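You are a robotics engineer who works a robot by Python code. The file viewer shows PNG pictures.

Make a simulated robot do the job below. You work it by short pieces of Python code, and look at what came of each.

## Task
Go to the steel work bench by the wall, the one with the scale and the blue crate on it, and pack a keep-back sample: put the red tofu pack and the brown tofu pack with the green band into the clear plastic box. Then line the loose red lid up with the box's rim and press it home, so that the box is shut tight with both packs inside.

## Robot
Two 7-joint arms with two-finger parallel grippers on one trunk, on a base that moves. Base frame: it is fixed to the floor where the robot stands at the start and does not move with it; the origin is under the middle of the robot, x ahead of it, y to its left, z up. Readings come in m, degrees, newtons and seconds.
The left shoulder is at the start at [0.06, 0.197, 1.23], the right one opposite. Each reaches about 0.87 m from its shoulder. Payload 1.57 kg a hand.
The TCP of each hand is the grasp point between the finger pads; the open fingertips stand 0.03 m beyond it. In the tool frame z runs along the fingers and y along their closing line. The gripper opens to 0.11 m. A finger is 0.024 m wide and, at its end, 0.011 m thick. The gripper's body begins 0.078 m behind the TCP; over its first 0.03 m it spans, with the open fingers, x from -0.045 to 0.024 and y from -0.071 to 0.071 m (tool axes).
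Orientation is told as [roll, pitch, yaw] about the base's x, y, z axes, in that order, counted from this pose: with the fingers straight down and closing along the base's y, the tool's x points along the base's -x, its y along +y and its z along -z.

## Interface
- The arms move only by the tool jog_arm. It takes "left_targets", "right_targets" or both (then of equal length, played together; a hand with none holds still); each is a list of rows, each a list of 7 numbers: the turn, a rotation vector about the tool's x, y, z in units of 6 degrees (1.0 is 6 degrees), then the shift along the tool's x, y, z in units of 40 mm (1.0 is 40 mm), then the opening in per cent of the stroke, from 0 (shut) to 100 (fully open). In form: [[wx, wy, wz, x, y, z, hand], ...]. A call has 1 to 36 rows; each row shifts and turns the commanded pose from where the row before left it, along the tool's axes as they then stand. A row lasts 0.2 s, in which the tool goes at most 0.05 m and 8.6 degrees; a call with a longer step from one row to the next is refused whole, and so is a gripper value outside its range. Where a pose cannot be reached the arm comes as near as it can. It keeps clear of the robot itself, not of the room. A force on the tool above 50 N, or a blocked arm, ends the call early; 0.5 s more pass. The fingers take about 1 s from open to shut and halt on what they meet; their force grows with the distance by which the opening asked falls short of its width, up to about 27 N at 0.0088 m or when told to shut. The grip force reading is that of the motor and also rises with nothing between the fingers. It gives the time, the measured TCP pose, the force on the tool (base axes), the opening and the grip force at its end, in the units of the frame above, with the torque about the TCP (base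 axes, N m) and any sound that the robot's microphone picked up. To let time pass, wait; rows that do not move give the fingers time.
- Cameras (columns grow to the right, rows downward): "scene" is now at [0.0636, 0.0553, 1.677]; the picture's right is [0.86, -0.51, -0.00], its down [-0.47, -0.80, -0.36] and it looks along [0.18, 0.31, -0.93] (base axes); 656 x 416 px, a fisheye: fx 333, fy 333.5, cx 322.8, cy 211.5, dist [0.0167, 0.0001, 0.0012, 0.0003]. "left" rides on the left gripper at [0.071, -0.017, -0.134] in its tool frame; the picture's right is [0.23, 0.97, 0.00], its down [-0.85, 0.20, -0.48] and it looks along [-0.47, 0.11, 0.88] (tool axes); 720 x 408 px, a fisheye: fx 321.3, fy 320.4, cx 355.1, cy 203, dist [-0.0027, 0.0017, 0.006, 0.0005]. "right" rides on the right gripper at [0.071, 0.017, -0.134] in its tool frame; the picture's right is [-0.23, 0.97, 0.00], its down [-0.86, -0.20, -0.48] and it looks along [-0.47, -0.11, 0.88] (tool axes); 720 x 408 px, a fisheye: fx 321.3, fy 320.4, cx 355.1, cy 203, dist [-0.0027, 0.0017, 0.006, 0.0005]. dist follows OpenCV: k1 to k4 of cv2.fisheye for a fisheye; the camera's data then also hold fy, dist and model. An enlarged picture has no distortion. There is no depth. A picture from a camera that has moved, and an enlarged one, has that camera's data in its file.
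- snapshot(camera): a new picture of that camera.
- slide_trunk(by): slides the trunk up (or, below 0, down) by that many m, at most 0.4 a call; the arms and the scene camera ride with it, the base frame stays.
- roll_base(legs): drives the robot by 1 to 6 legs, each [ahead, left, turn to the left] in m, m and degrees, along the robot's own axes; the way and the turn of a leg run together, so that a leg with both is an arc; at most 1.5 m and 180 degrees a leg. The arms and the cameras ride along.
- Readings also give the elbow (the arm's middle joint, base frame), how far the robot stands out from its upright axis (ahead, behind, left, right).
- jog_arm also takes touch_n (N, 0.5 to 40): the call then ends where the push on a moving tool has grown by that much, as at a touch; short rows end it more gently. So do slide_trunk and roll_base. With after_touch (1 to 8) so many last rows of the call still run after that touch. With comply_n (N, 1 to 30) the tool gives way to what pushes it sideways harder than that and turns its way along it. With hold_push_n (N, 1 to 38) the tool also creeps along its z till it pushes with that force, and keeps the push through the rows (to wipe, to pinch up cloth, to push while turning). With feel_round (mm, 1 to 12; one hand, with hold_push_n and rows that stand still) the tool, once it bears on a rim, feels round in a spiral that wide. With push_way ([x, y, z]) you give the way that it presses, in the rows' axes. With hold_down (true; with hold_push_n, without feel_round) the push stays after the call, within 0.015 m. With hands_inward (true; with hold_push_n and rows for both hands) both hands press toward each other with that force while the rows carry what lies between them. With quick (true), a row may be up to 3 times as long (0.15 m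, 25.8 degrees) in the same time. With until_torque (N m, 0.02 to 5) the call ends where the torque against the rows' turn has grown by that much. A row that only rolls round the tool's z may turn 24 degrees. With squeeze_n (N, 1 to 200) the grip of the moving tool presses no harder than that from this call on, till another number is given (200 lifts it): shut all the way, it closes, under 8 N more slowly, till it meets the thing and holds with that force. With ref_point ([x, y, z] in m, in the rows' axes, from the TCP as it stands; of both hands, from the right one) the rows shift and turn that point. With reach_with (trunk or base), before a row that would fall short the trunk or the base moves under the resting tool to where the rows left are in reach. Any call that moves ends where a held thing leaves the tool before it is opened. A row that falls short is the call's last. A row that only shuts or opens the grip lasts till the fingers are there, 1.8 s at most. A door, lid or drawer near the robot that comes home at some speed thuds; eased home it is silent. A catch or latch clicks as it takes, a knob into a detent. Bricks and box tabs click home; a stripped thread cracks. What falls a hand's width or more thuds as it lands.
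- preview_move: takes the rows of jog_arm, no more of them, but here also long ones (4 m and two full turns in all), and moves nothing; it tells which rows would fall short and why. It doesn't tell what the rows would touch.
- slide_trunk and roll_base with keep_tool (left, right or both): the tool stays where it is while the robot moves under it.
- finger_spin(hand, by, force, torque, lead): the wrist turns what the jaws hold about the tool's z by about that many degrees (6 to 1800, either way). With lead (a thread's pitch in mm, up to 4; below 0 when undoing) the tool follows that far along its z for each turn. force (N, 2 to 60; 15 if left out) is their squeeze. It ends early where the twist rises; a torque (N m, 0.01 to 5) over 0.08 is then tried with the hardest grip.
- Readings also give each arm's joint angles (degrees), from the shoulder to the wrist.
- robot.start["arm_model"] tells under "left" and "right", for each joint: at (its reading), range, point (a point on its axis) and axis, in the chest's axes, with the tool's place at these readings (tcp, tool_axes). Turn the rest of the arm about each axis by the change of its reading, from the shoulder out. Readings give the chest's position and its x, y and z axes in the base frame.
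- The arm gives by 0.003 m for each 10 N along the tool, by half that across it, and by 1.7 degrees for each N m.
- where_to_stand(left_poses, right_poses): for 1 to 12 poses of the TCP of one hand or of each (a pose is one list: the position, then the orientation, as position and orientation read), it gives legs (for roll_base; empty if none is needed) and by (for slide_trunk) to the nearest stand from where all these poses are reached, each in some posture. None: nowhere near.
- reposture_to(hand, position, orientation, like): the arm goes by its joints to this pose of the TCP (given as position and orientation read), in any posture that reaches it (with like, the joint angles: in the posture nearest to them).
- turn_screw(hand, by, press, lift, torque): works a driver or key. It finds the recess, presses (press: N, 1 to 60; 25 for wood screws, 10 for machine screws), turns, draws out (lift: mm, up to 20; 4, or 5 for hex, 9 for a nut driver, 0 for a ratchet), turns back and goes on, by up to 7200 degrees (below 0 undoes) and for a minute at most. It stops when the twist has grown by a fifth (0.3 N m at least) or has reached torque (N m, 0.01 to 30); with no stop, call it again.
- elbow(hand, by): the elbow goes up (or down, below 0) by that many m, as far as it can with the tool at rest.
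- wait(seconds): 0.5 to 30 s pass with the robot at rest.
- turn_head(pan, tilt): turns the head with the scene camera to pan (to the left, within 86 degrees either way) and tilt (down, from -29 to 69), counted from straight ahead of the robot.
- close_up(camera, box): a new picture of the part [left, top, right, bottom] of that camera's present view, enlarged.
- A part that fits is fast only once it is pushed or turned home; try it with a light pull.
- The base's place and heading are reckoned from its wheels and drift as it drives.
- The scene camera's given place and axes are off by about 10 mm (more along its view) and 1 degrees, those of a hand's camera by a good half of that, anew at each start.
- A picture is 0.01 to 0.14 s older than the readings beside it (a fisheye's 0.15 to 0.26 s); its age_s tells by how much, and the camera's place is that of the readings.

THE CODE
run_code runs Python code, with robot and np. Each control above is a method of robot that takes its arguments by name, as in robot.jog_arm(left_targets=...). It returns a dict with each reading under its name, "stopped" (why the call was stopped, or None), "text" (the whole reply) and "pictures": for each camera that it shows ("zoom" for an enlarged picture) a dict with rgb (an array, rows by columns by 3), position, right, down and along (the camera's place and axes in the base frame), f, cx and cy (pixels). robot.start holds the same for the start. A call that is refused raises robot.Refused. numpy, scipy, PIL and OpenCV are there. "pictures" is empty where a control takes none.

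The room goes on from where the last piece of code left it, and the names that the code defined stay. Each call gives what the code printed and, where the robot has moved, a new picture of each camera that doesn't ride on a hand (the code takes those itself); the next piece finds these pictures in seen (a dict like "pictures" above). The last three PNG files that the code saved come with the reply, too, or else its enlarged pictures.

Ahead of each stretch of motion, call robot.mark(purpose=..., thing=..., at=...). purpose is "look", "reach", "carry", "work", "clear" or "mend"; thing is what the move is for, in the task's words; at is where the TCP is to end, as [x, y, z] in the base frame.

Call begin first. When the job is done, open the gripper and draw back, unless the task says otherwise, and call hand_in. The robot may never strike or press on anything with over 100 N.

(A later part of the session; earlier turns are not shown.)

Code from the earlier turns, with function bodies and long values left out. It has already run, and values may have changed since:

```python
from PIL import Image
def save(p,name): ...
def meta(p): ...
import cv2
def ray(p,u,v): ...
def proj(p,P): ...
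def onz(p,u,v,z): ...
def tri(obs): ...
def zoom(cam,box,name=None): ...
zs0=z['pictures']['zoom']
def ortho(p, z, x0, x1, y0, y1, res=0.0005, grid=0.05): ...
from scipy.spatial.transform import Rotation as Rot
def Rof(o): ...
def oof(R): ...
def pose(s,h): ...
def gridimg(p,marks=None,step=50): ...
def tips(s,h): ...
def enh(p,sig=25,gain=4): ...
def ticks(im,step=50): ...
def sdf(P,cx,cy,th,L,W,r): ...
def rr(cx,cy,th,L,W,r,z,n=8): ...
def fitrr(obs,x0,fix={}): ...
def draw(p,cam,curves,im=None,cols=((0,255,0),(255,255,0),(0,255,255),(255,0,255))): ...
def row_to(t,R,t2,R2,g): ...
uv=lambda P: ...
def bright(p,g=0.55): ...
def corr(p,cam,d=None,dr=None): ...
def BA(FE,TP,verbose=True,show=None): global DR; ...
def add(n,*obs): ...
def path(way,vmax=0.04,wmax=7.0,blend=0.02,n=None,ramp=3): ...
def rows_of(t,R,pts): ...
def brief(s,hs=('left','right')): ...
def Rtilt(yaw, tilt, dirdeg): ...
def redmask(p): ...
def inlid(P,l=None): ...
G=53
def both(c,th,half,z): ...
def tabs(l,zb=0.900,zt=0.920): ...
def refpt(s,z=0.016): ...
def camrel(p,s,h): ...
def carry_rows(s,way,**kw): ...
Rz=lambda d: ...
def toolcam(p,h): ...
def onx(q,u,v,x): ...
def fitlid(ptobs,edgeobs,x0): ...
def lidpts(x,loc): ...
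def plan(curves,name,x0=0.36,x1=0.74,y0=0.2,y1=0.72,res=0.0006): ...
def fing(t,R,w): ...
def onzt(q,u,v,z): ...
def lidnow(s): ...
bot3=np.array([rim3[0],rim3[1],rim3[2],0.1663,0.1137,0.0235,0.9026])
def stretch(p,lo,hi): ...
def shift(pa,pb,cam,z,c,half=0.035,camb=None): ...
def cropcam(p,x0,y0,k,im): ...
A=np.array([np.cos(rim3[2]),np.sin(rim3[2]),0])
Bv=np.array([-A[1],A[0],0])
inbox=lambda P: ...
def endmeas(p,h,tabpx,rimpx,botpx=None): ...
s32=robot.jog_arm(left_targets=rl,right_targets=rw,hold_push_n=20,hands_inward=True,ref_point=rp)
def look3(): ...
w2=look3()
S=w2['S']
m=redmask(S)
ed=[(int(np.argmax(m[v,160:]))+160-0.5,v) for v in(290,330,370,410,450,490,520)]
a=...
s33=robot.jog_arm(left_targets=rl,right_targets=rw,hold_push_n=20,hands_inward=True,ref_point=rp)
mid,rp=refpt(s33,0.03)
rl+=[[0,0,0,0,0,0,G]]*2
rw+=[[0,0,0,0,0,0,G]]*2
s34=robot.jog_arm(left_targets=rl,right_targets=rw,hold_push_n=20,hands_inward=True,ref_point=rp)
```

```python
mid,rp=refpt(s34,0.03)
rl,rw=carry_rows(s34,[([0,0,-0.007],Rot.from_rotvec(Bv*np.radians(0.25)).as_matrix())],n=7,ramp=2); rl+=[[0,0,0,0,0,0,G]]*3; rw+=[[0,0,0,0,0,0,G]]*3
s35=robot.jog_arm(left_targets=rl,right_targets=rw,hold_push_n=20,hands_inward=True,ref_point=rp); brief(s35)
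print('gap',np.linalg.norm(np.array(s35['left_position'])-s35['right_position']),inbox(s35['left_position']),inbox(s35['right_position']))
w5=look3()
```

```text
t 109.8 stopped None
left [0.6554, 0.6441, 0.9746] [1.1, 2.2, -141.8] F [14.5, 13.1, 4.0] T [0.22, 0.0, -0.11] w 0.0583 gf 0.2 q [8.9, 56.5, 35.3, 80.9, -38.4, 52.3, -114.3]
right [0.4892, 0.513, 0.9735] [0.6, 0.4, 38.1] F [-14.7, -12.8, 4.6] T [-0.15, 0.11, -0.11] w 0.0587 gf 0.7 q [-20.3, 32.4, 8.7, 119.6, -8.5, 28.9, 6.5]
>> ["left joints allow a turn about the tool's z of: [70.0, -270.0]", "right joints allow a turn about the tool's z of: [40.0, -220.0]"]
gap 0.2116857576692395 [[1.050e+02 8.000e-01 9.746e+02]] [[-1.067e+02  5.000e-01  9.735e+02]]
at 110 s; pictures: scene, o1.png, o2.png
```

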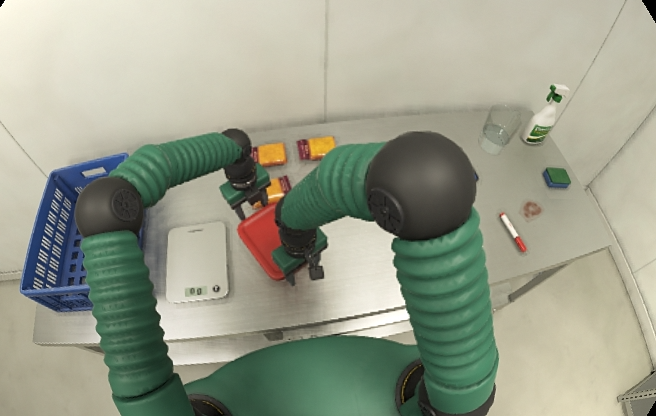

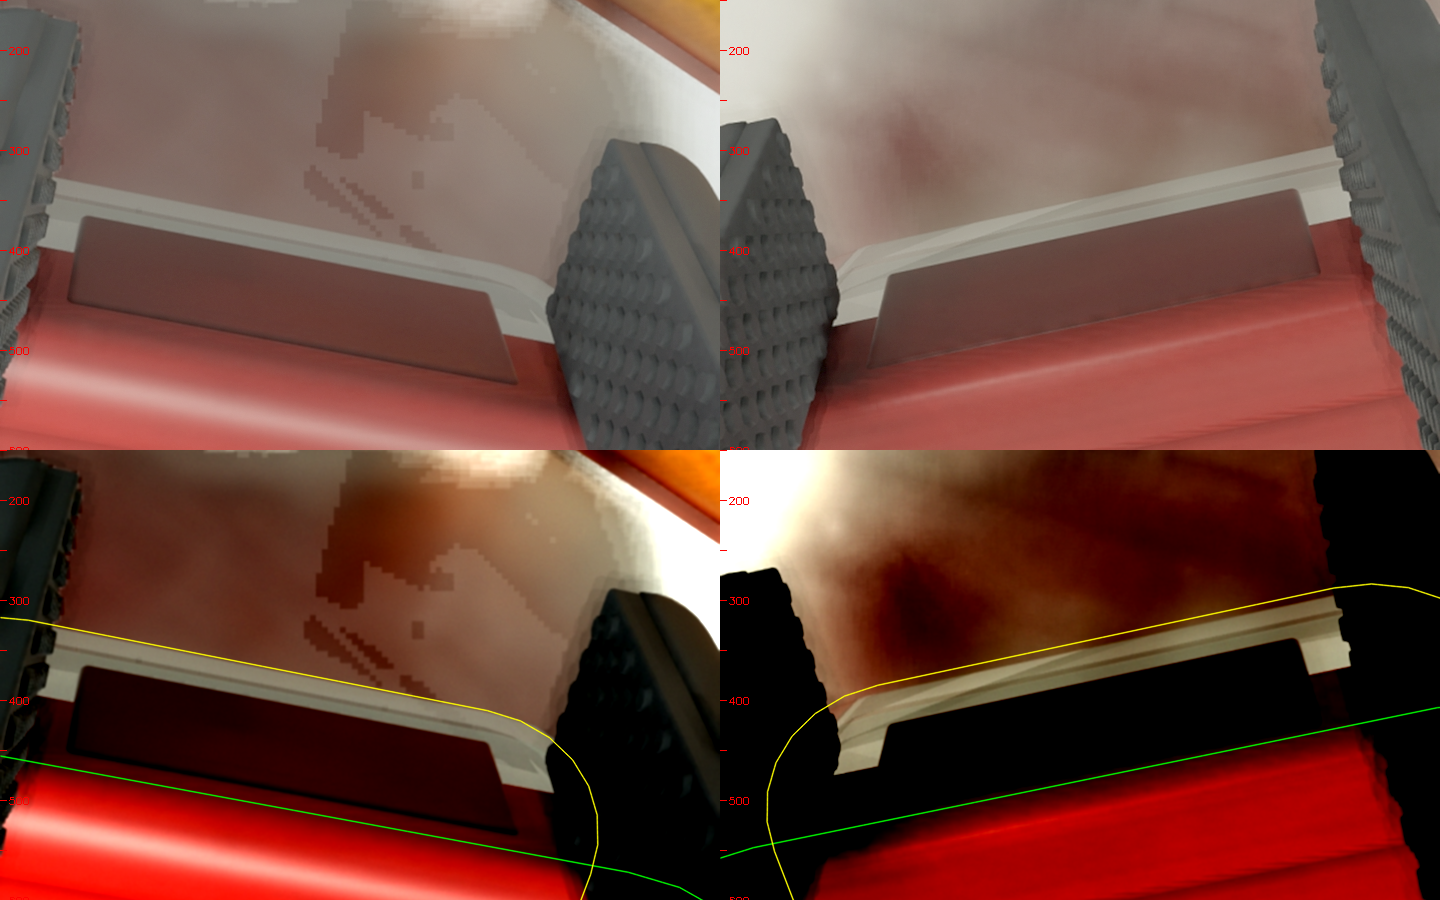

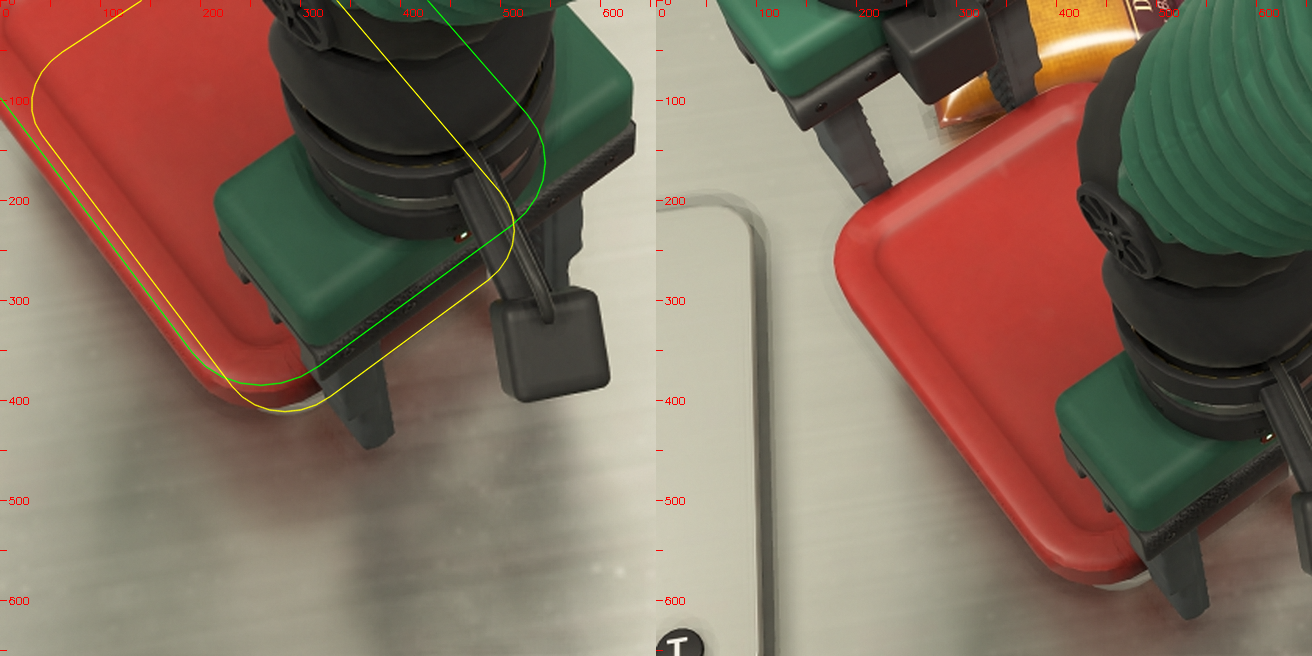

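```python
mid,rp=refpt(s35,0.03)
robot.mark(purpose='work',thing='red lid',at=[float(x) for x in np.array(s35['right_position'])-[0,0,0.004]])
rl,rw=carry_rows(s35,[([0,0,-0.0045],np.eye(3))],n=7,ramp=1.5); rl+=[[0,0,0,0,0,0,G]]*3; rw+=[[0,0,0,0,0,0,G]]*3
s36=robot.jog_arm(left_targets=rl,right_targets=rw,hold_push_n=22,hands_inward=True,ref_point=rp); brief(s36)
print('gap',np.linalg.norm(np.array(s36['left_position'])-s36['right_position']),inbox(s36['left_position']),inbox(s36['right_position']))
w6=look3()
```

```text
t 112.0 stopped None
left [0.6555, 0.6439, 0.9745] [1.2, 2.2, -141.8] F [16.2, 15.6, 11.5] T [0.16, 0.01, -0.25] w 0.0583 gf 0.8 q [8.8, 56.8, 35.3, 80.5, -38.4, 52.3, -114.5]
right [0.4896, 0.5133, 0.9729] [0.4, 0.2, 38.1] F [-14.8, -15.5, 11.0] T [-0.16, 0.03, -0.16] w 0.0587 gf 0.1 q [-20.5, 32.7, 8.5, 119.4, -8.7, 28.6, 6.7]
>> ["left joints allow a turn about the tool's z of: [70.0, -270.0]", "right joints allow a turn about the tool's z of: [40.0, -220.0]", 'heard: snap']
gap 0.211143860910044 [[1.049e+02 6.000e-01 9.745e+02]] [[-1.062e+02  5.000e-01  9.729e+02]]
at 112 s; pictures: scene, o1.png, o2.png
```

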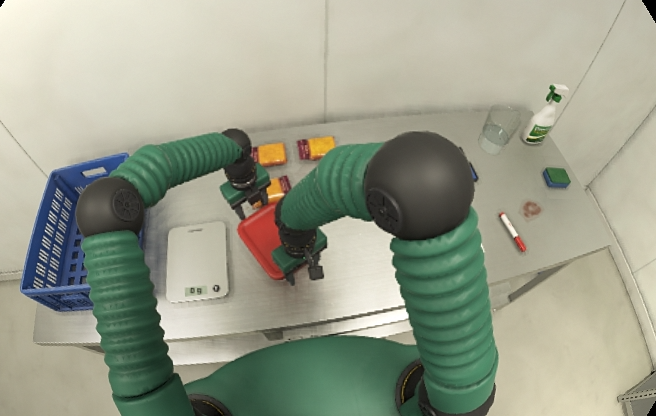

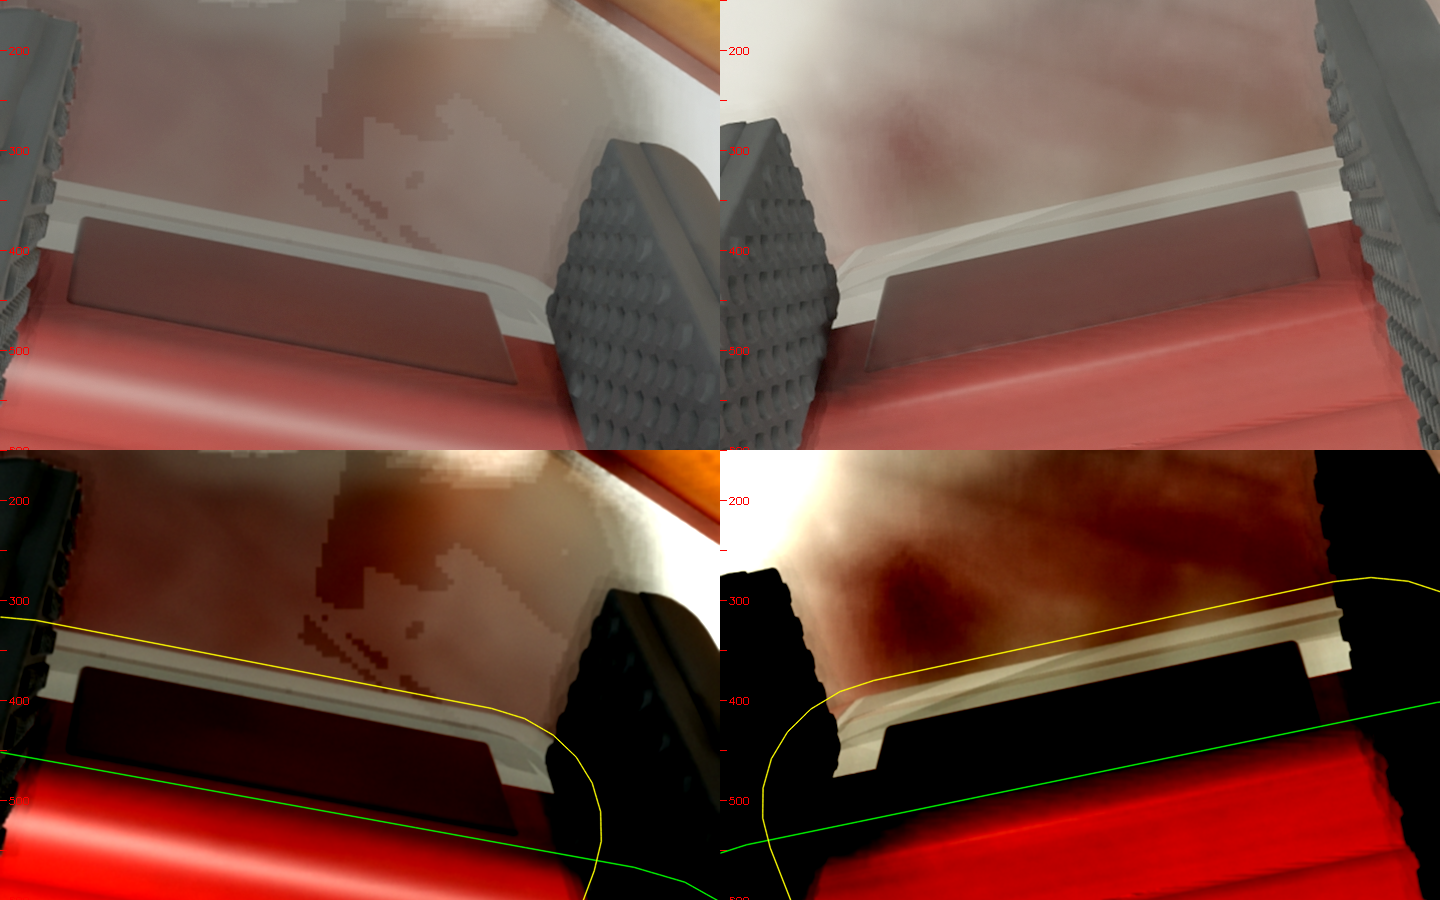

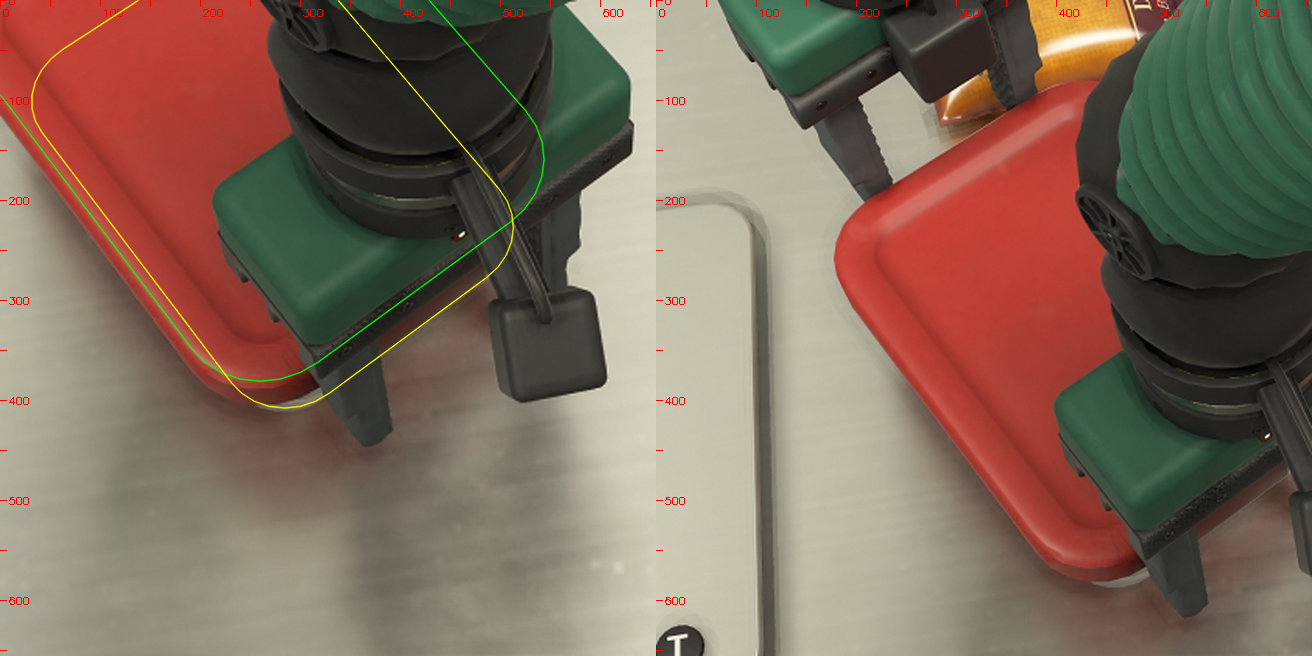

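```python
mid,rp=refpt(s36,0.03)
rl,rw=carry_rows(s36,[([0,0,-0.003],np.eye(3))],n=4,ramp=1); rl+=[[0,0,0,0,0,0,G]]*3; rw+=[[0,0,0,0,0,0,G]]*3
s37=robot.jog_arm(left_targets=rl,right_targets=rw,hold_push_n=24,hands_inward=True,ref_point=rp); brief(s37)
print(inbox(s37['left_position']),inbox(s37['right_position']))
def prof(p,u):
    return np.round(np.asarray(p['rgb']).astype(float)[280:470:6,u-6:u+6].mean((1,2))).astype(int)
L37=zoom('left',[300,140,440,240]); R37=zoom('right',[280,140,420,240])
Image.fromarray(np.vstack([np.hstack([bright(w6['L'],0.7),bright(w6['R'],0.7)])[250:600],np.hstack([bright(L37,0.7),bright(R37,0.7)])[250:600]])).save('o1.png')
```

```text
t 113.6 stopped None
left [0.6565, 0.6435, 0.9719] [1.2, 2.4, -142.0] F [19.4, 15.8, 14.0] T [0.08, 0.0, -0.17] w 0.0583 gf 0.1 q [8.6, 57.1, 35.0, 80.4, -38.6, 52.0, -114.4]
right [0.4879, 0.5134, 0.9709] [0.4, 0.1, 38.1] F [-18.8, -15.6, 12.8] T [-0.1, -0.02, -0.15] w 0.0587 gf 0.6 q [-20.6, 33.2, 8.4, 119.4, -8.8, 28.2, 6.8]
>> ["left joints allow a turn about the tool's z of: [70.0, -270.0]", "right joints allow a turn about the tool's z of: [30.0, -220.0]"]
[[ 1.055e+02 -3.000e-01  9.719e+02]] [[-107.5    1.6  970.9]]
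at 114 s; pictures: scene, o1.png
```

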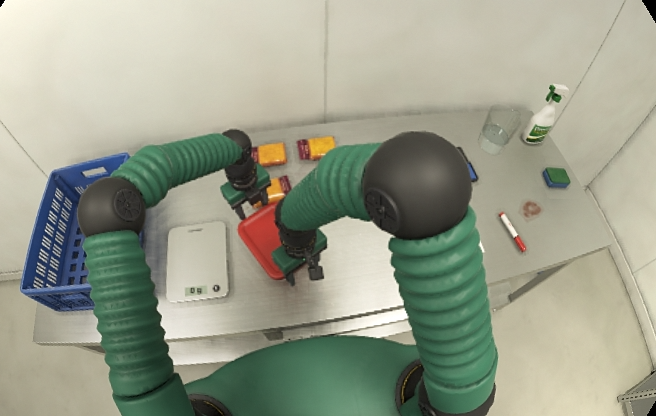

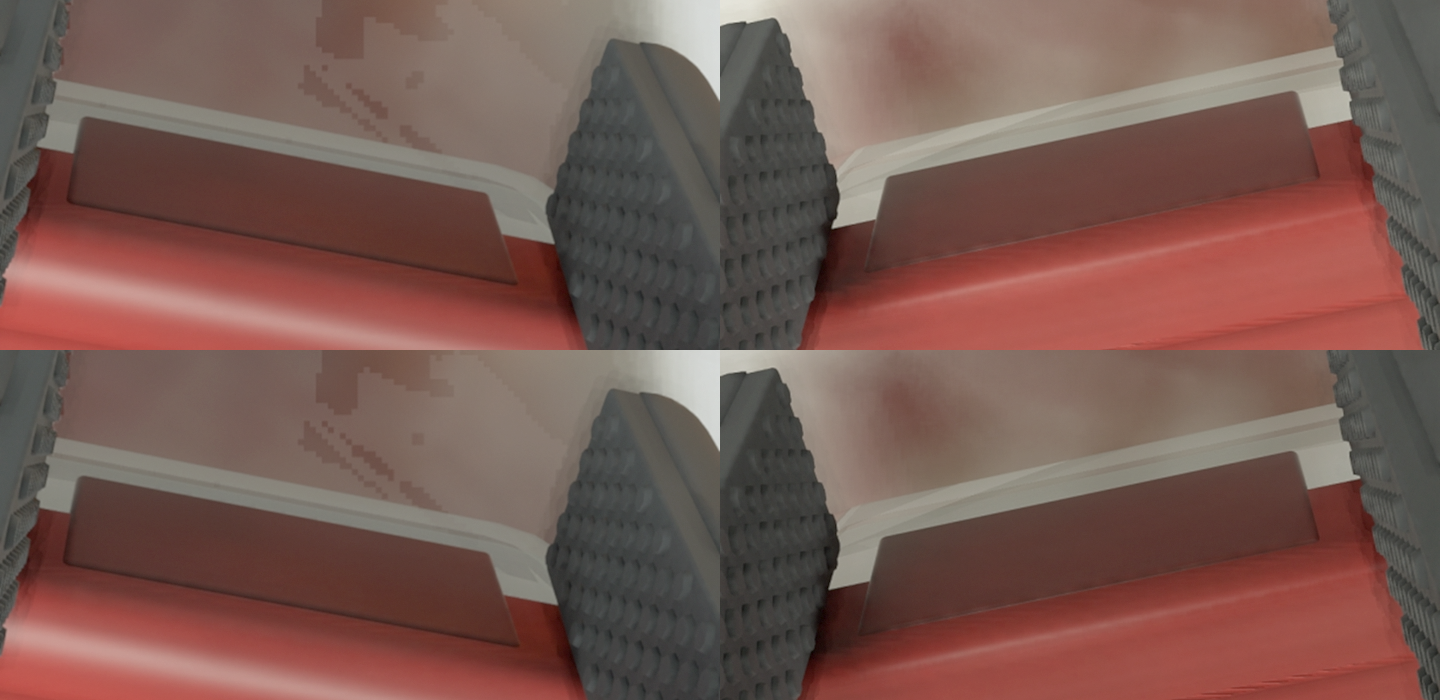

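```python
mid,rp=refpt(s37,0.03)
robot.mark(purpose='work',thing='red lid',at=[float(x) for x in np.array(s37['right_position'])+[0,0,0.005]])
rl,rw=carry_rows(s37,[([0,0,0.0135],np.eye(3))],n=7,ramp=2); rl+=[[0,0,0,0,0,0,G]]*4; rw+=[[0,0,0,0,0,0,G]]*4
s38=robot.jog_arm(left_targets=rl,right_targets=rw,hold_push_n=20,hands_inward=True,ref_point=rp); brief(s38)
print(inbox(s38['left_position']),inbox(s38['right_position']))
L38=zoom('left',[300,140,440,240]); R38=zoom('right',[280,140,420,240])
Image.fromarray(np.vstack([np.hstack([bright(L37,0.7),bright(R37,0.7)])[250:600],np.hstack([bright(L38,0.7),bright(R38,0.7)])[250:600]])).save('o1.png')
```

```text
t 116.1 stopped None
left [0.6567, 0.6438, 0.9762] [1.0, 2.1, -141.8] F [15.1, 12.9, -2.3] T [0.18, -0.06, -0.04] w 0.0583 gf 0.2 q [8.8, 56.0, 35.4, 81.0, -38.1, 52.6, -114.3]
right [0.4895, 0.5123, 0.9779] [0.6, 0.6, 38.2] F [-15.2, -13.3, -3.6] T [-0.21, 0.08, -0.1] w 0.0587 gf 0.0 q [-20.3, 31.7, 8.8, 119.6, -8.4, 29.7, 6.4]
>> ["left joints allow a turn about the tool's z of: [70.0, -270.0]", "right joints allow a turn about the tool's z of: [40.0, -220.0]"]
[[ 1.058e+02 -2.000e-01  9.762e+02]] [[-1.069e+02 -2.000e-01  9.779e+02]]
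at 116 s; pictures: scene, o1.png
```

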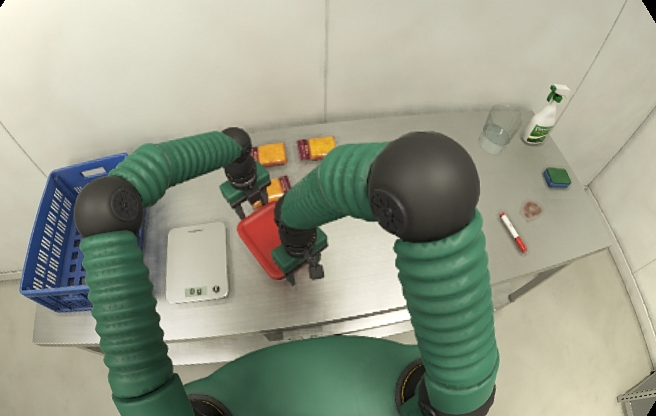

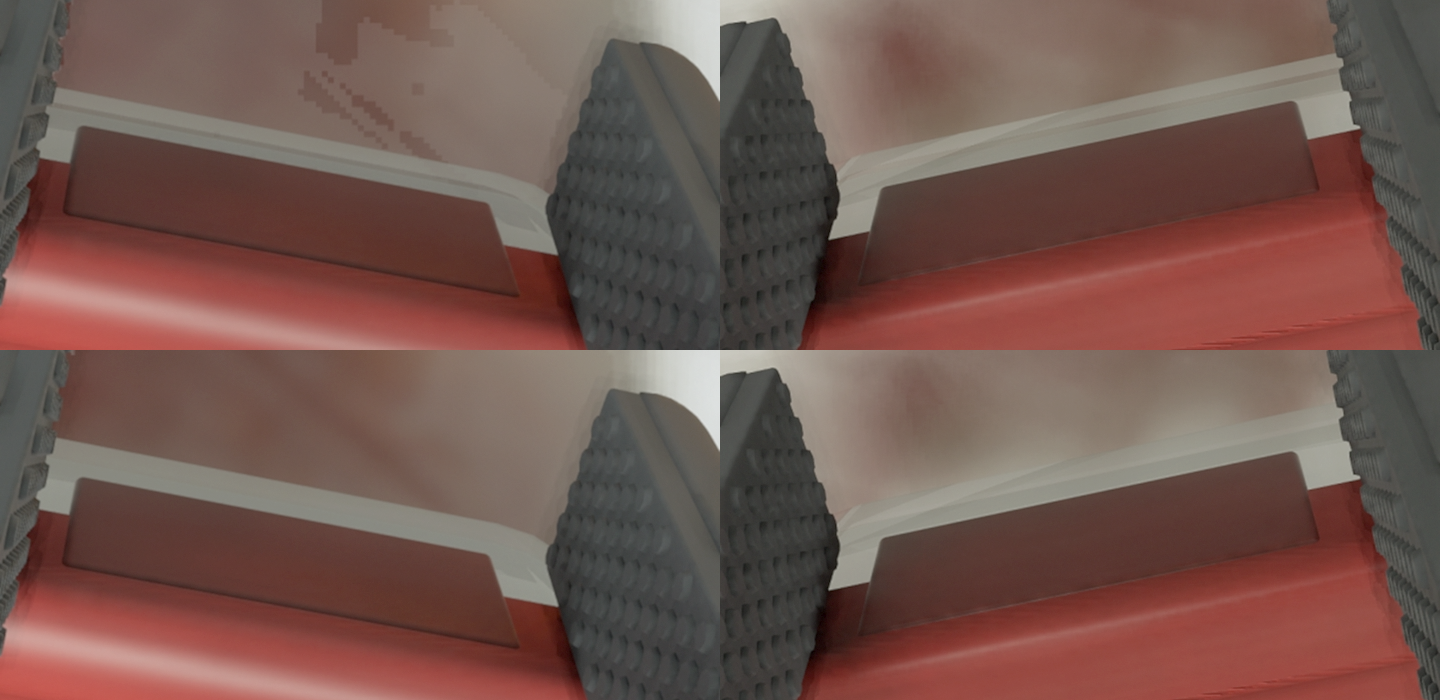

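```python
mid,rp=refpt(s38,0.03)
robot.mark(purpose='carry',thing='clear plastic box',at=[float(x) for x in np.array(s38['right_position'])-[0,0,0.007]])
rl,rw=carry_rows(s38,[([0,0,-0.008],Rot.from_rotvec(Bv*np.radians(-0.6)).as_matrix())],n=5,ramp=1.5); rl+=[[0,0,0,0,0,0,G]]*2; rw+=[[0,0,0,0,0,0,G]]*2
s39=robot.jog_arm(left_targets=rl,right_targets=rw,hold_push_n=16,hands_inward=True,ref_point=rp); brief(s39)
fz=s39['left_ft_force'][2]+s39['right_ft_force'][2]; print('Fz sum',fz)
if fz>-2 and not s39['stopped']:
    tl,Rl=pose(s39,'left'); tr_,Rr_=pose(s39,'right')
    eL=np.array([0.56,0.80,1.12]); eR=np.array([0.50,0.30,1.12]); RLe=Rof([0,0,-135]); RRe=Rof([0,0,30])
    wl=[(tl+A*d,Rl,G) for d in(0.002,0.005,0.009)]; wr=[(tr_-A*d,Rr_,G) for d in(0.002,0.005,0.009)]
    wl+=path([(wl[-1][0],Rl,G),(tl+0.016*A+[0,0,0.075],Rl,70),(eL,RLe,100)],n=11,blend=0.015,ramp=2.5)
    wr+=path([(wr[-1][0],Rr_,G),(tr_-0.016*A+[0,0,0.075],Rr_,70),(eR,RRe,100)],n=11,blend=0.015,ramp=2.5)
    rl=rows_of(tl,Rl,wl); rw=rows_of(tr_,Rr_,wr)
    pv=robot.preview_move(left_targets=rl,right_targets=rw)['text']; print(pv)
    if pv.startswith('every'):
        robot.mark(purpose='clear',thing='red lid',at=eR.tolist())
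        s40=robot.jog_arm(left_targets=rl,right_targets=rw); brief(s40)
        pl9=robot.snapshot(camera='left')['pictures']['left']; pr9=robot.snapshot(camera='right')['pictures']['right']
        Image.fromarray(np.vstack([pl9['rgb'],pr9['rgb']])).save('o1.png')
        save(zoom('scene',[215,185,345,300]),'o2.png')
```

```text
t 117.8 stopped None
left [0.6573, 0.6431, 0.9718] [1.1, 2.5, -141.8] F [12.2, 10.8, 0.6] T [0.01, -0.08, -0.13] w 0.0583 gf 0.4 q [8.4, 56.5, 34.8, 81.2, -38.7, 51.6, -113.9]
right [0.4894, 0.5122, 0.9702] [0.5, -0.2, 38.1] F [-10.8, -9.8, 1.7] T [-0.15, 0.0, -0.1] w 0.0587 gf 0.4 q [-20.7, 32.6, 8.3, 120.2, -8.7, 27.6, 6.9]
>> ["left joints allow a turn about the tool's z of: [70.0, -270.0]", "right joints allow a turn about the tool's z of: [30.0, -220.0]", 'heard: pop']
Fz sum 2.3
every row is in reach
t 121.8 stopped None
left [0.5566, 0.7949, 1.1178] [0.1, -0.6, -135.0] F [0.5, 0.1, 0.0] T [-0.02, 0.01, 0.0] w 0.1094 gf 0.0 q [38.4, 31.3, 43.0, 96.6, -23.2, 61.9, -132.8]
right [0.5037, 0.3012, 1.1191] [0.3, -0.9, 30.4] F [0.3, -0.1, -0.4] T [0.0, 0.0, -0.01] w 0.1099 gf 0.1 q [7.0, 2.4, -0.1, 128.1, 0.9, 48.8, -28.6]
>> ["left joints allow a turn about the tool's z of: [70.0, -340.0]", "right joints allow a turn about the tool's z of: [200.0, -140.0]", 'heard: snap']
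at 122 s; pictures: scene, o1.png, o2.png
```

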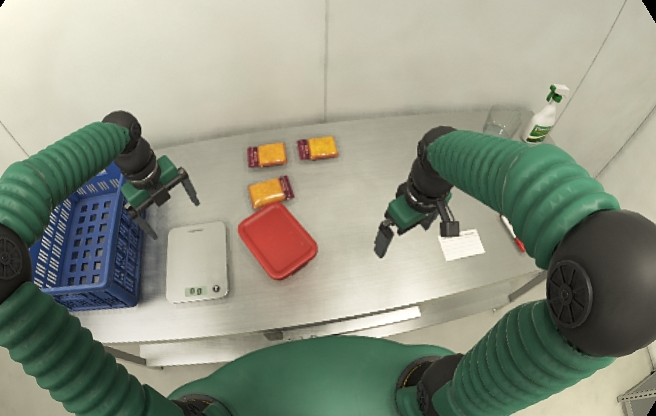

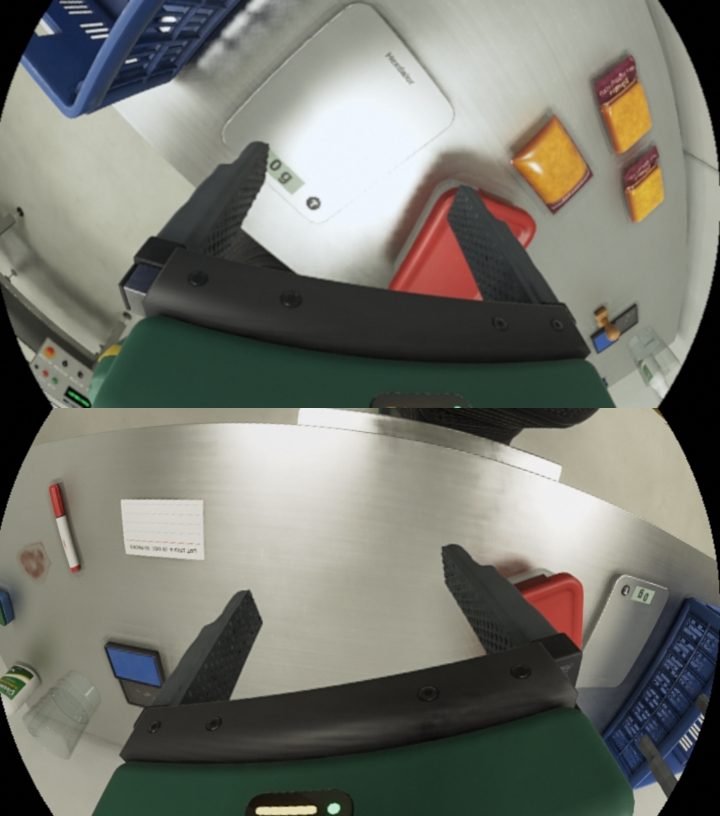

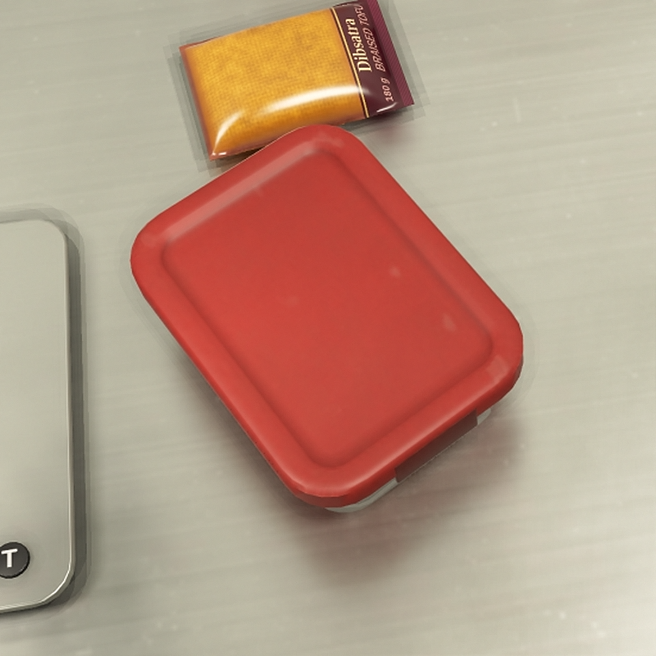

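```python
z9=zoom('scene',[215,185,345,300]); zl9=zoom('left',[380,165,550,310]); zr9=zoom('right',[495,150,595,240])
m=redmask(z9); cs,_=cv2.findContours(m,cv2.RETR_EXTERNAL,cv2.CHAIN_APPROX_NONE); cc=max(cs,key=cv2.contourArea)[:,0]
far=[(int(u),int(v)) for u,v in cc[::25] if v<345 and (u>330 or v<270) and not(220<u<350 and v<175)]
near=[(int(u),int(v)) for u,v in cc[::25] if (v>300 and u<340)]
a=fitrr([('scene',z9,far)],[0.573,0.578,0.668,0.189,0.139,0.029,0.963],{3:0.189,4:0.139,5:0.029,6:0.9625}); print(inbox(np.r_[a[:2],0]))
b=fitrr([('scene',z9,near)],[0.573,0.578,0.668,0.189,0.139,0.029,0.951],{3:0.189,4:0.139,5:0.029,6:0.951}); print(inbox(np.r_[b[:2],0]))
lf=np.r_[(a[:3]+b[:3])/2,0.189,0.139,0.029,0.9635]; l2=lf.copy(); l2[6]=0.950
bf=np.r_[lf[:3],bot3[3:]]
cur=[rr(*lf),rr(*l2),rr(*bf)]+tabs(lf,0.940,0.961)
Image.fromarray(np.hstack([draw(zl9,'left',cur),draw(zr9,'right',cur)])).save('o1.png')
Image.fromarray(np.hstack([bright(zl9,0.7),bright(zr9,0.7)])).save('o2.png')
Image.fromarray(draw(z9,'scene',cur)).save('o3.png')
```

```text
c [0.6518 0.5984] th 14.62 LWr [0.189 0.139 0.029] z 0.9625 rms 21.85 max 50.95
[[ 73.8 -32.9   0. ]]
c [0.5731 0.5774] th 37.9 LWr [0.189 0.139 0.029] z 0.951 rms 0.13 max 0.25
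[[-0.9 -0.7  0. ]]
at 122 s; pictures: o1.png, o2.png, o3.png
```

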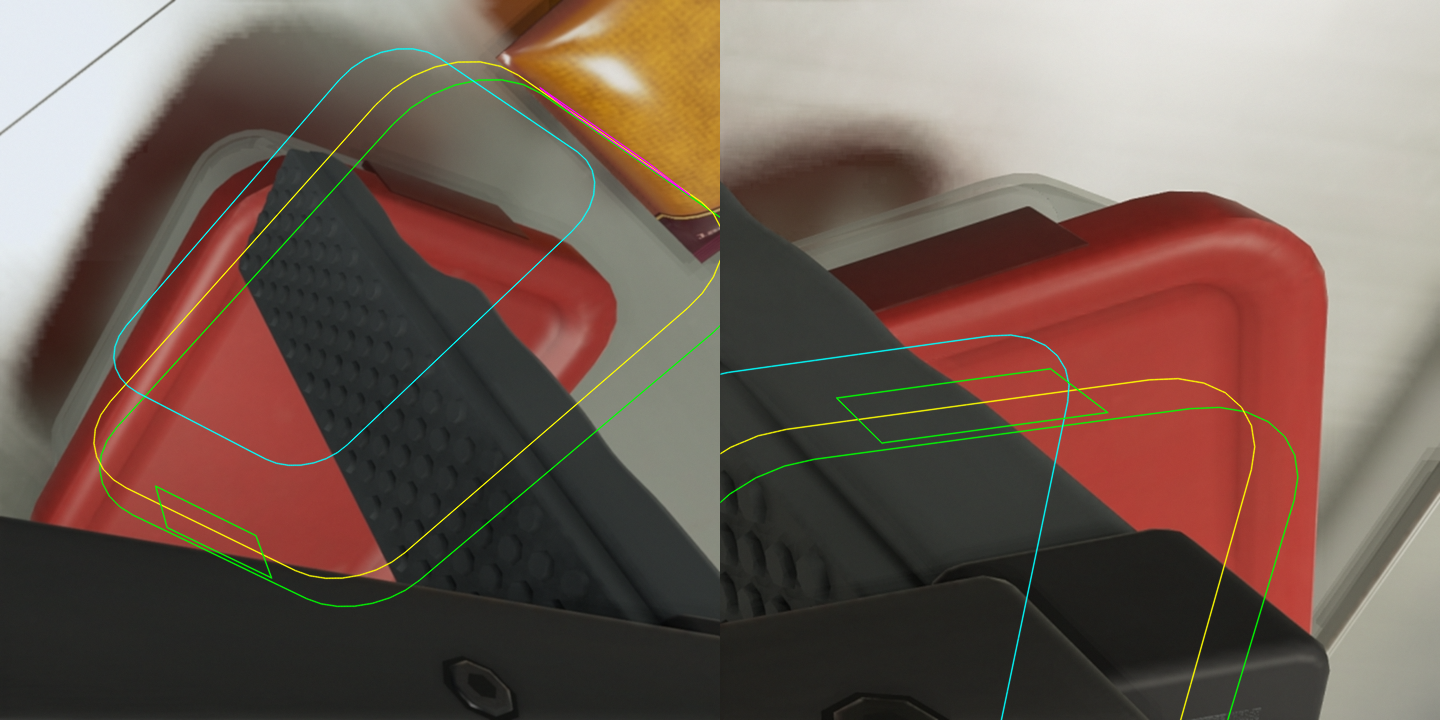

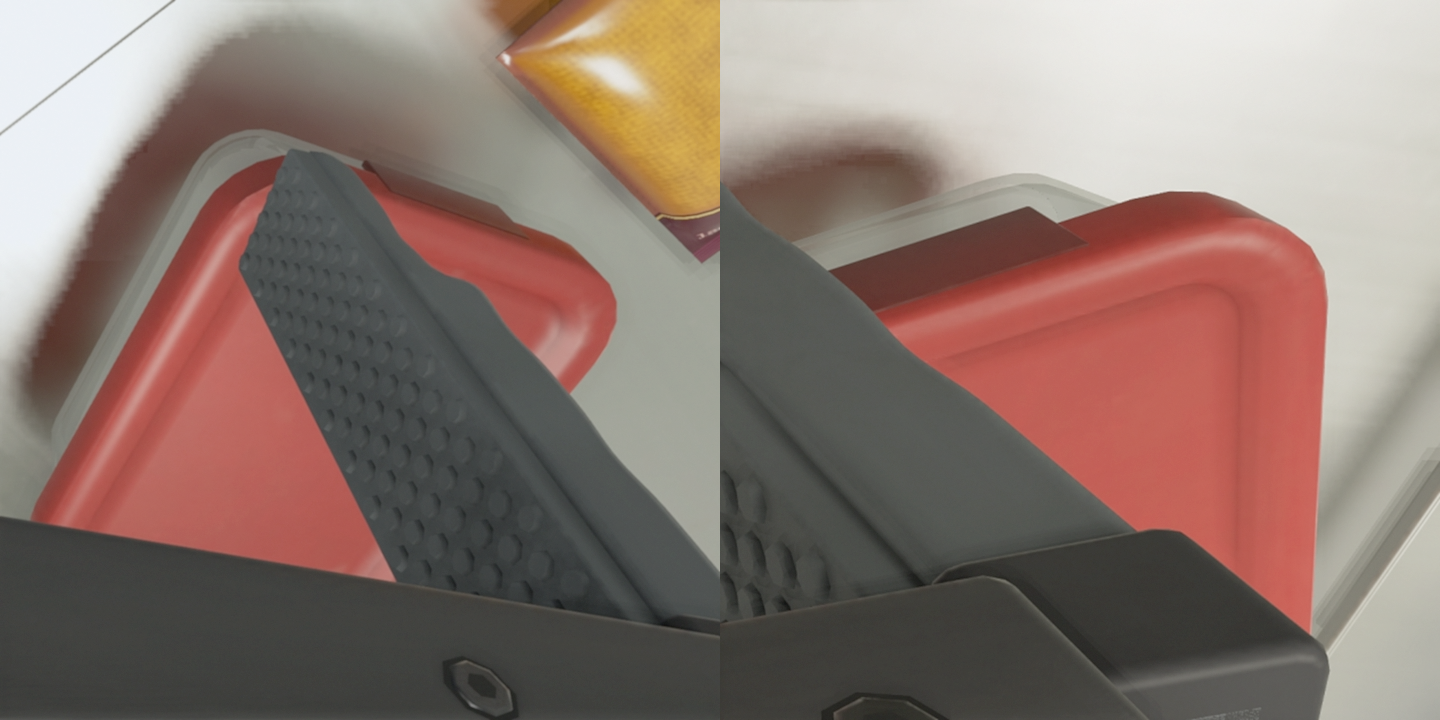

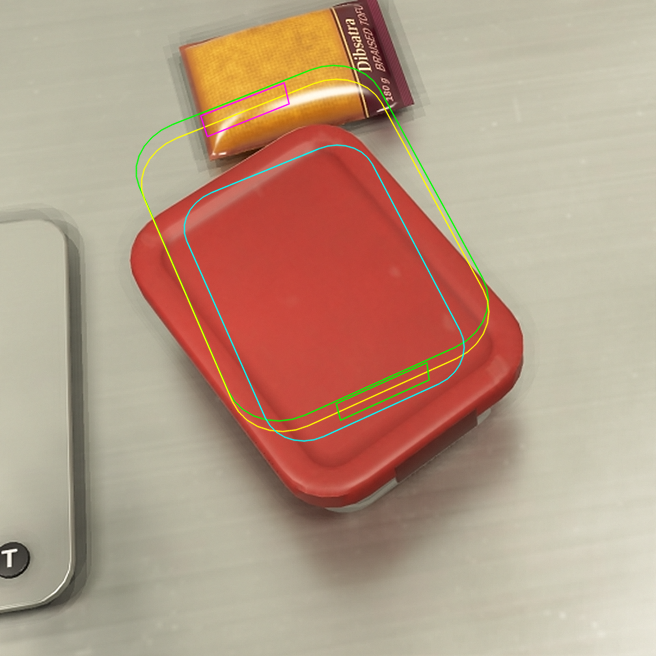

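```python
lf=np.array([0.5731,0.5776,np.radians(38.0),0.189,0.139,0.029,0.9635])
t,R=pose(s40,'right'); Rp=Rof([0,0,38]); pp=np.array([0.5731,0.5776,1.002])
pts=path([(t,R,100),(pp+[-0.005,-0.02,0.05],Rp,96),(pp+[0,0,0.02],Rp,96),(pp,Rp,96)],vmax=0.036,blend=0.012,ramp=3.5)
rows=rows_of(t,R,pts); pv=robot.preview_move(right_targets=rows)['text']; print(pv)
robot.mark(purpose='reach',thing='red lid',at=pp.tolist())
s41=robot.jog_arm(right_targets=rows); brief(s41,['right']); print(inbox(s41['right_position']))
q1=zoom('right',[150,20,560,320]); save(q1,'o1.png')
save(zoom('left',[380,165,550,310]),'o2.png')
```

```text
every row is in reach
t 125.3 stopped None
right [0.5746, 0.5777, 1.0005] [0.1, 0.2, 37.7] F [0.4, 0.5, 0.3] T [-0.07, 0.02, 0.02] w 0.1058 gf 0.1 q [-21.6, 41.9, 8.7, 92.9, -8.0, 45.8, 5.4]
>> ["right joints allow a turn about the tool's z of: [40.0, -210.0]"]
[[ 4.0000e-01 -1.4000e+00  1.0005e+03]]
at 125 s; pictures: scene, o1.png, o2.png
```

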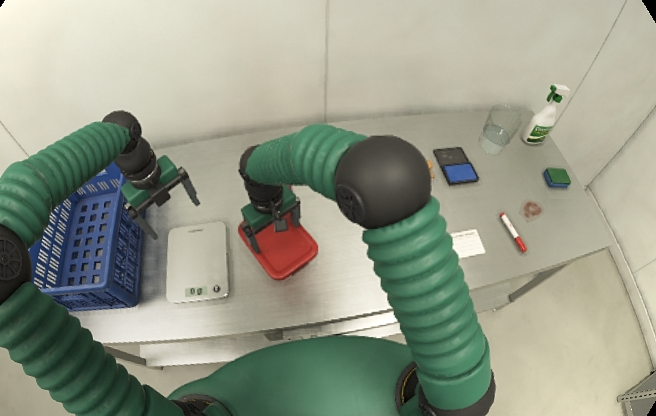

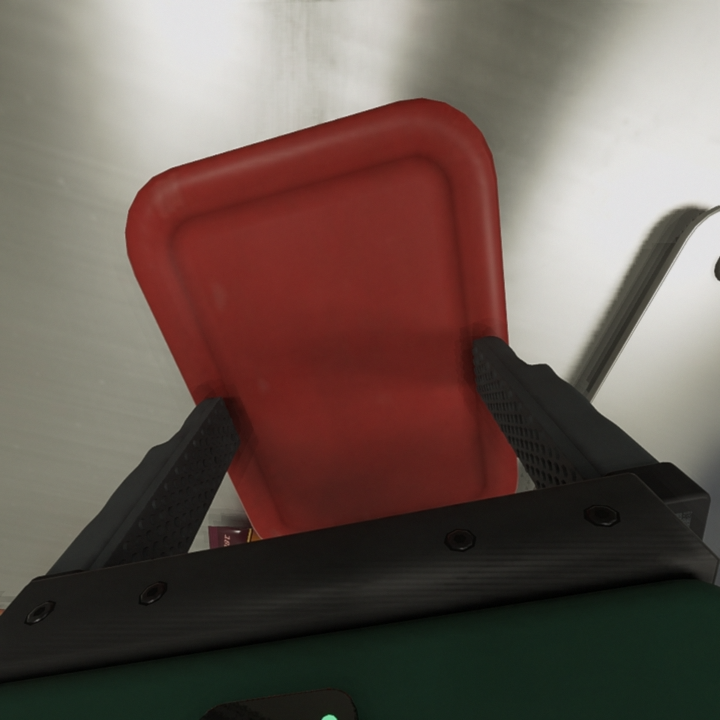

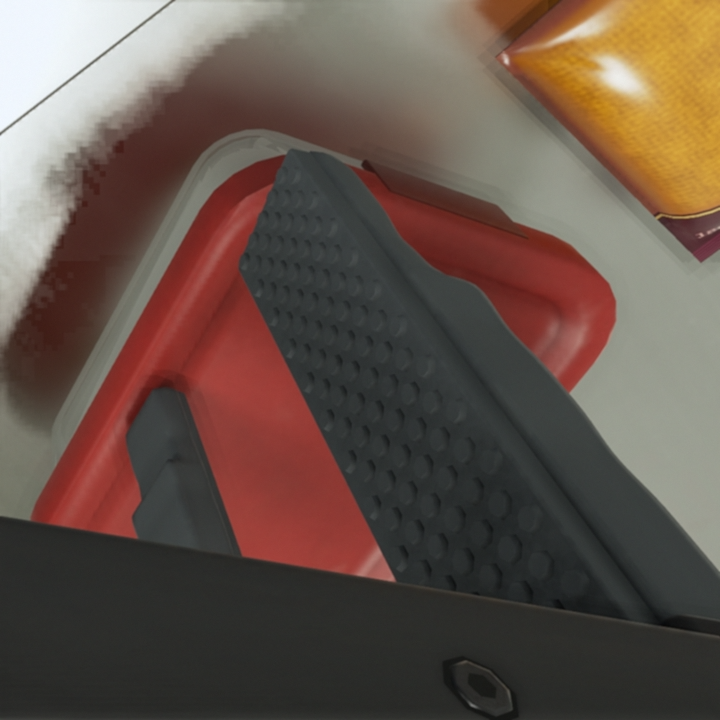

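```python
robot.mark(purpose='work',thing='red lid',at=[0.5735,0.5778,0.996])
rows=[[0,0,0,0,0.0005/0.04,0.002/0.04,96]]*2+[[0,0,0,0,0,0,96]]*11
s42=robot.jog_arm(right_targets=rows,hold_push_n=34); brief(s42,['right']); print(inbox(s42['right_position']))
q2=zoom('left',[380,165,550,310]); save(q2,'o1.png')
```

```text
t 128.1 stopped None
right [0.5734, 0.578, 0.9969] [0.0, -0.2, 37.9] F [0.9, -2.7, 35.1] T [-0.14, 0.17, 0.0] w 0.106 gf 0.1 q [-21.7, 43.2, 8.6, 92.0, -8.2, 45.3, 5.5]
>> ["right joints allow a turn about the tool's z of: [30.0, -210.0]"]
[[-4.000e-01 -4.000e-01  9.969e+02]]
at 128 s; pictures: scene, o1.png
```

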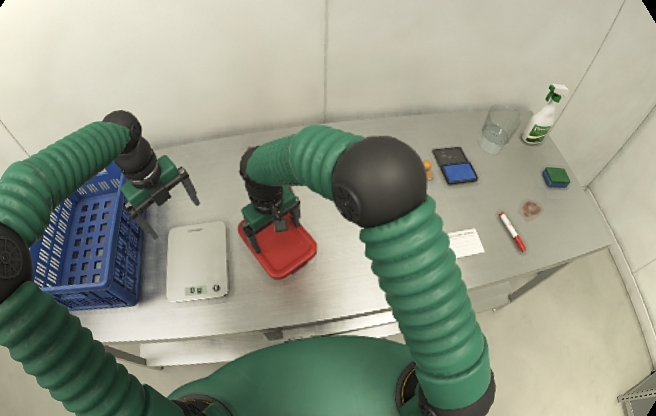

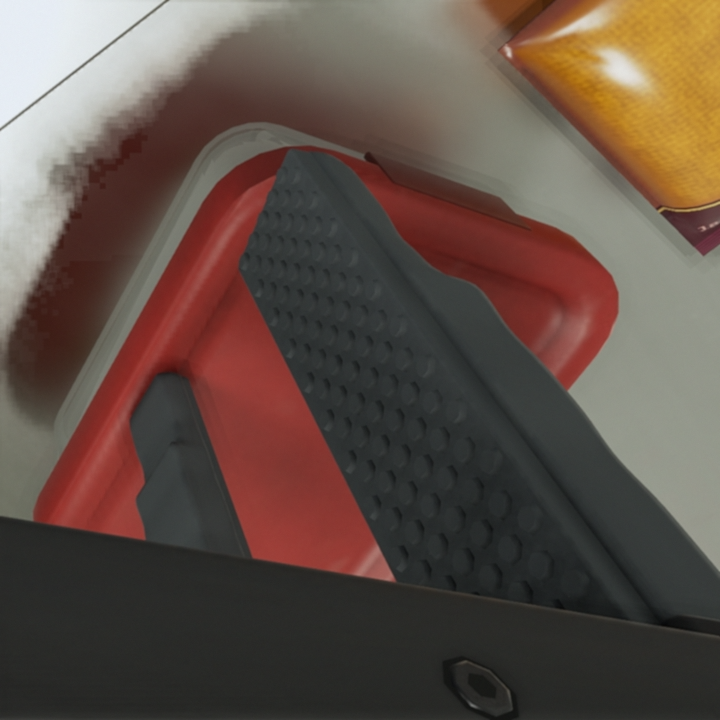

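```python
t,R=pose(s42,'right'); eR=np.array([0.52,0.38,1.10])
pre=[(t+[0,0,d],R,96) for d in(0.003,0.008,0.015)]
pts=pre+path([(pre[-1][0],R,96),(t+[0,0,0.075],R,100),(eR,R,100)],vmax=0.038,blend=0.015,ramp=2)
robot.mark(purpose='clear',thing='red lid',at=eR.tolist())
s43=robot.jog_arm(right_targets=rows_of(t,R,pts)); brief(s43)
z10=zoom('scene',[215,185,345,300]); zl10=zoom('left',[380,165,550,310])
pr10=robot.snapshot(camera='right')['pictures']['right']
l2=lf.copy(); l2[6]=0.950; cur=[rr(*lf),rr(*l2),rr(*np.r_[lf[:3],bot3[3:]])]+tabs(lf,0.940,0.961)
Image.fromarray(np.hstack([cv2.resize(draw(z10,'scene',cur),(720,720)),draw(zl10,'left',cur)])).save('o1.png')
save(pr10,'o2.png')
zs10=zoom('scene',[230,120,360,220])
Image.fromarray(np.hstack([ortho(corr(zs0,'scene'),0.923,0.66,0.98,0.36,0.74,0.0006,0.05),ortho(corr(zs10,'scene'),0.923,0.66,0.98,0.36,0.74,0.0006,0.05)])).save('o3.png')
```

```text
t 131.2 stopped None
left [0.5573, 0.7943, 1.1193] [0.1, -0.6, -135.0] F [-0.8, -0.5, 0.9] T [-0.03, -0.02, 0.0] w 0.1094 gf 0.1 q [38.5, 31.2, 43.0, 96.6, -23.2, 61.9, -132.9]
right [0.5197, 0.379, 1.0852] [0.1, 0.1, 37.8] F [-0.9, -0.1, -0.5] T [0.02, 0.01, 0.02] w 0.11 gf 0.1 q [-0.1, 11.8, 7.0, 124.1, -2.0, 44.3, -19.9]
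>> ["right joints allow a turn about the tool's z of: [200.0, -160.0]"]
at 131 s; pictures: scene, o1.png, o2.png, o3.png
```

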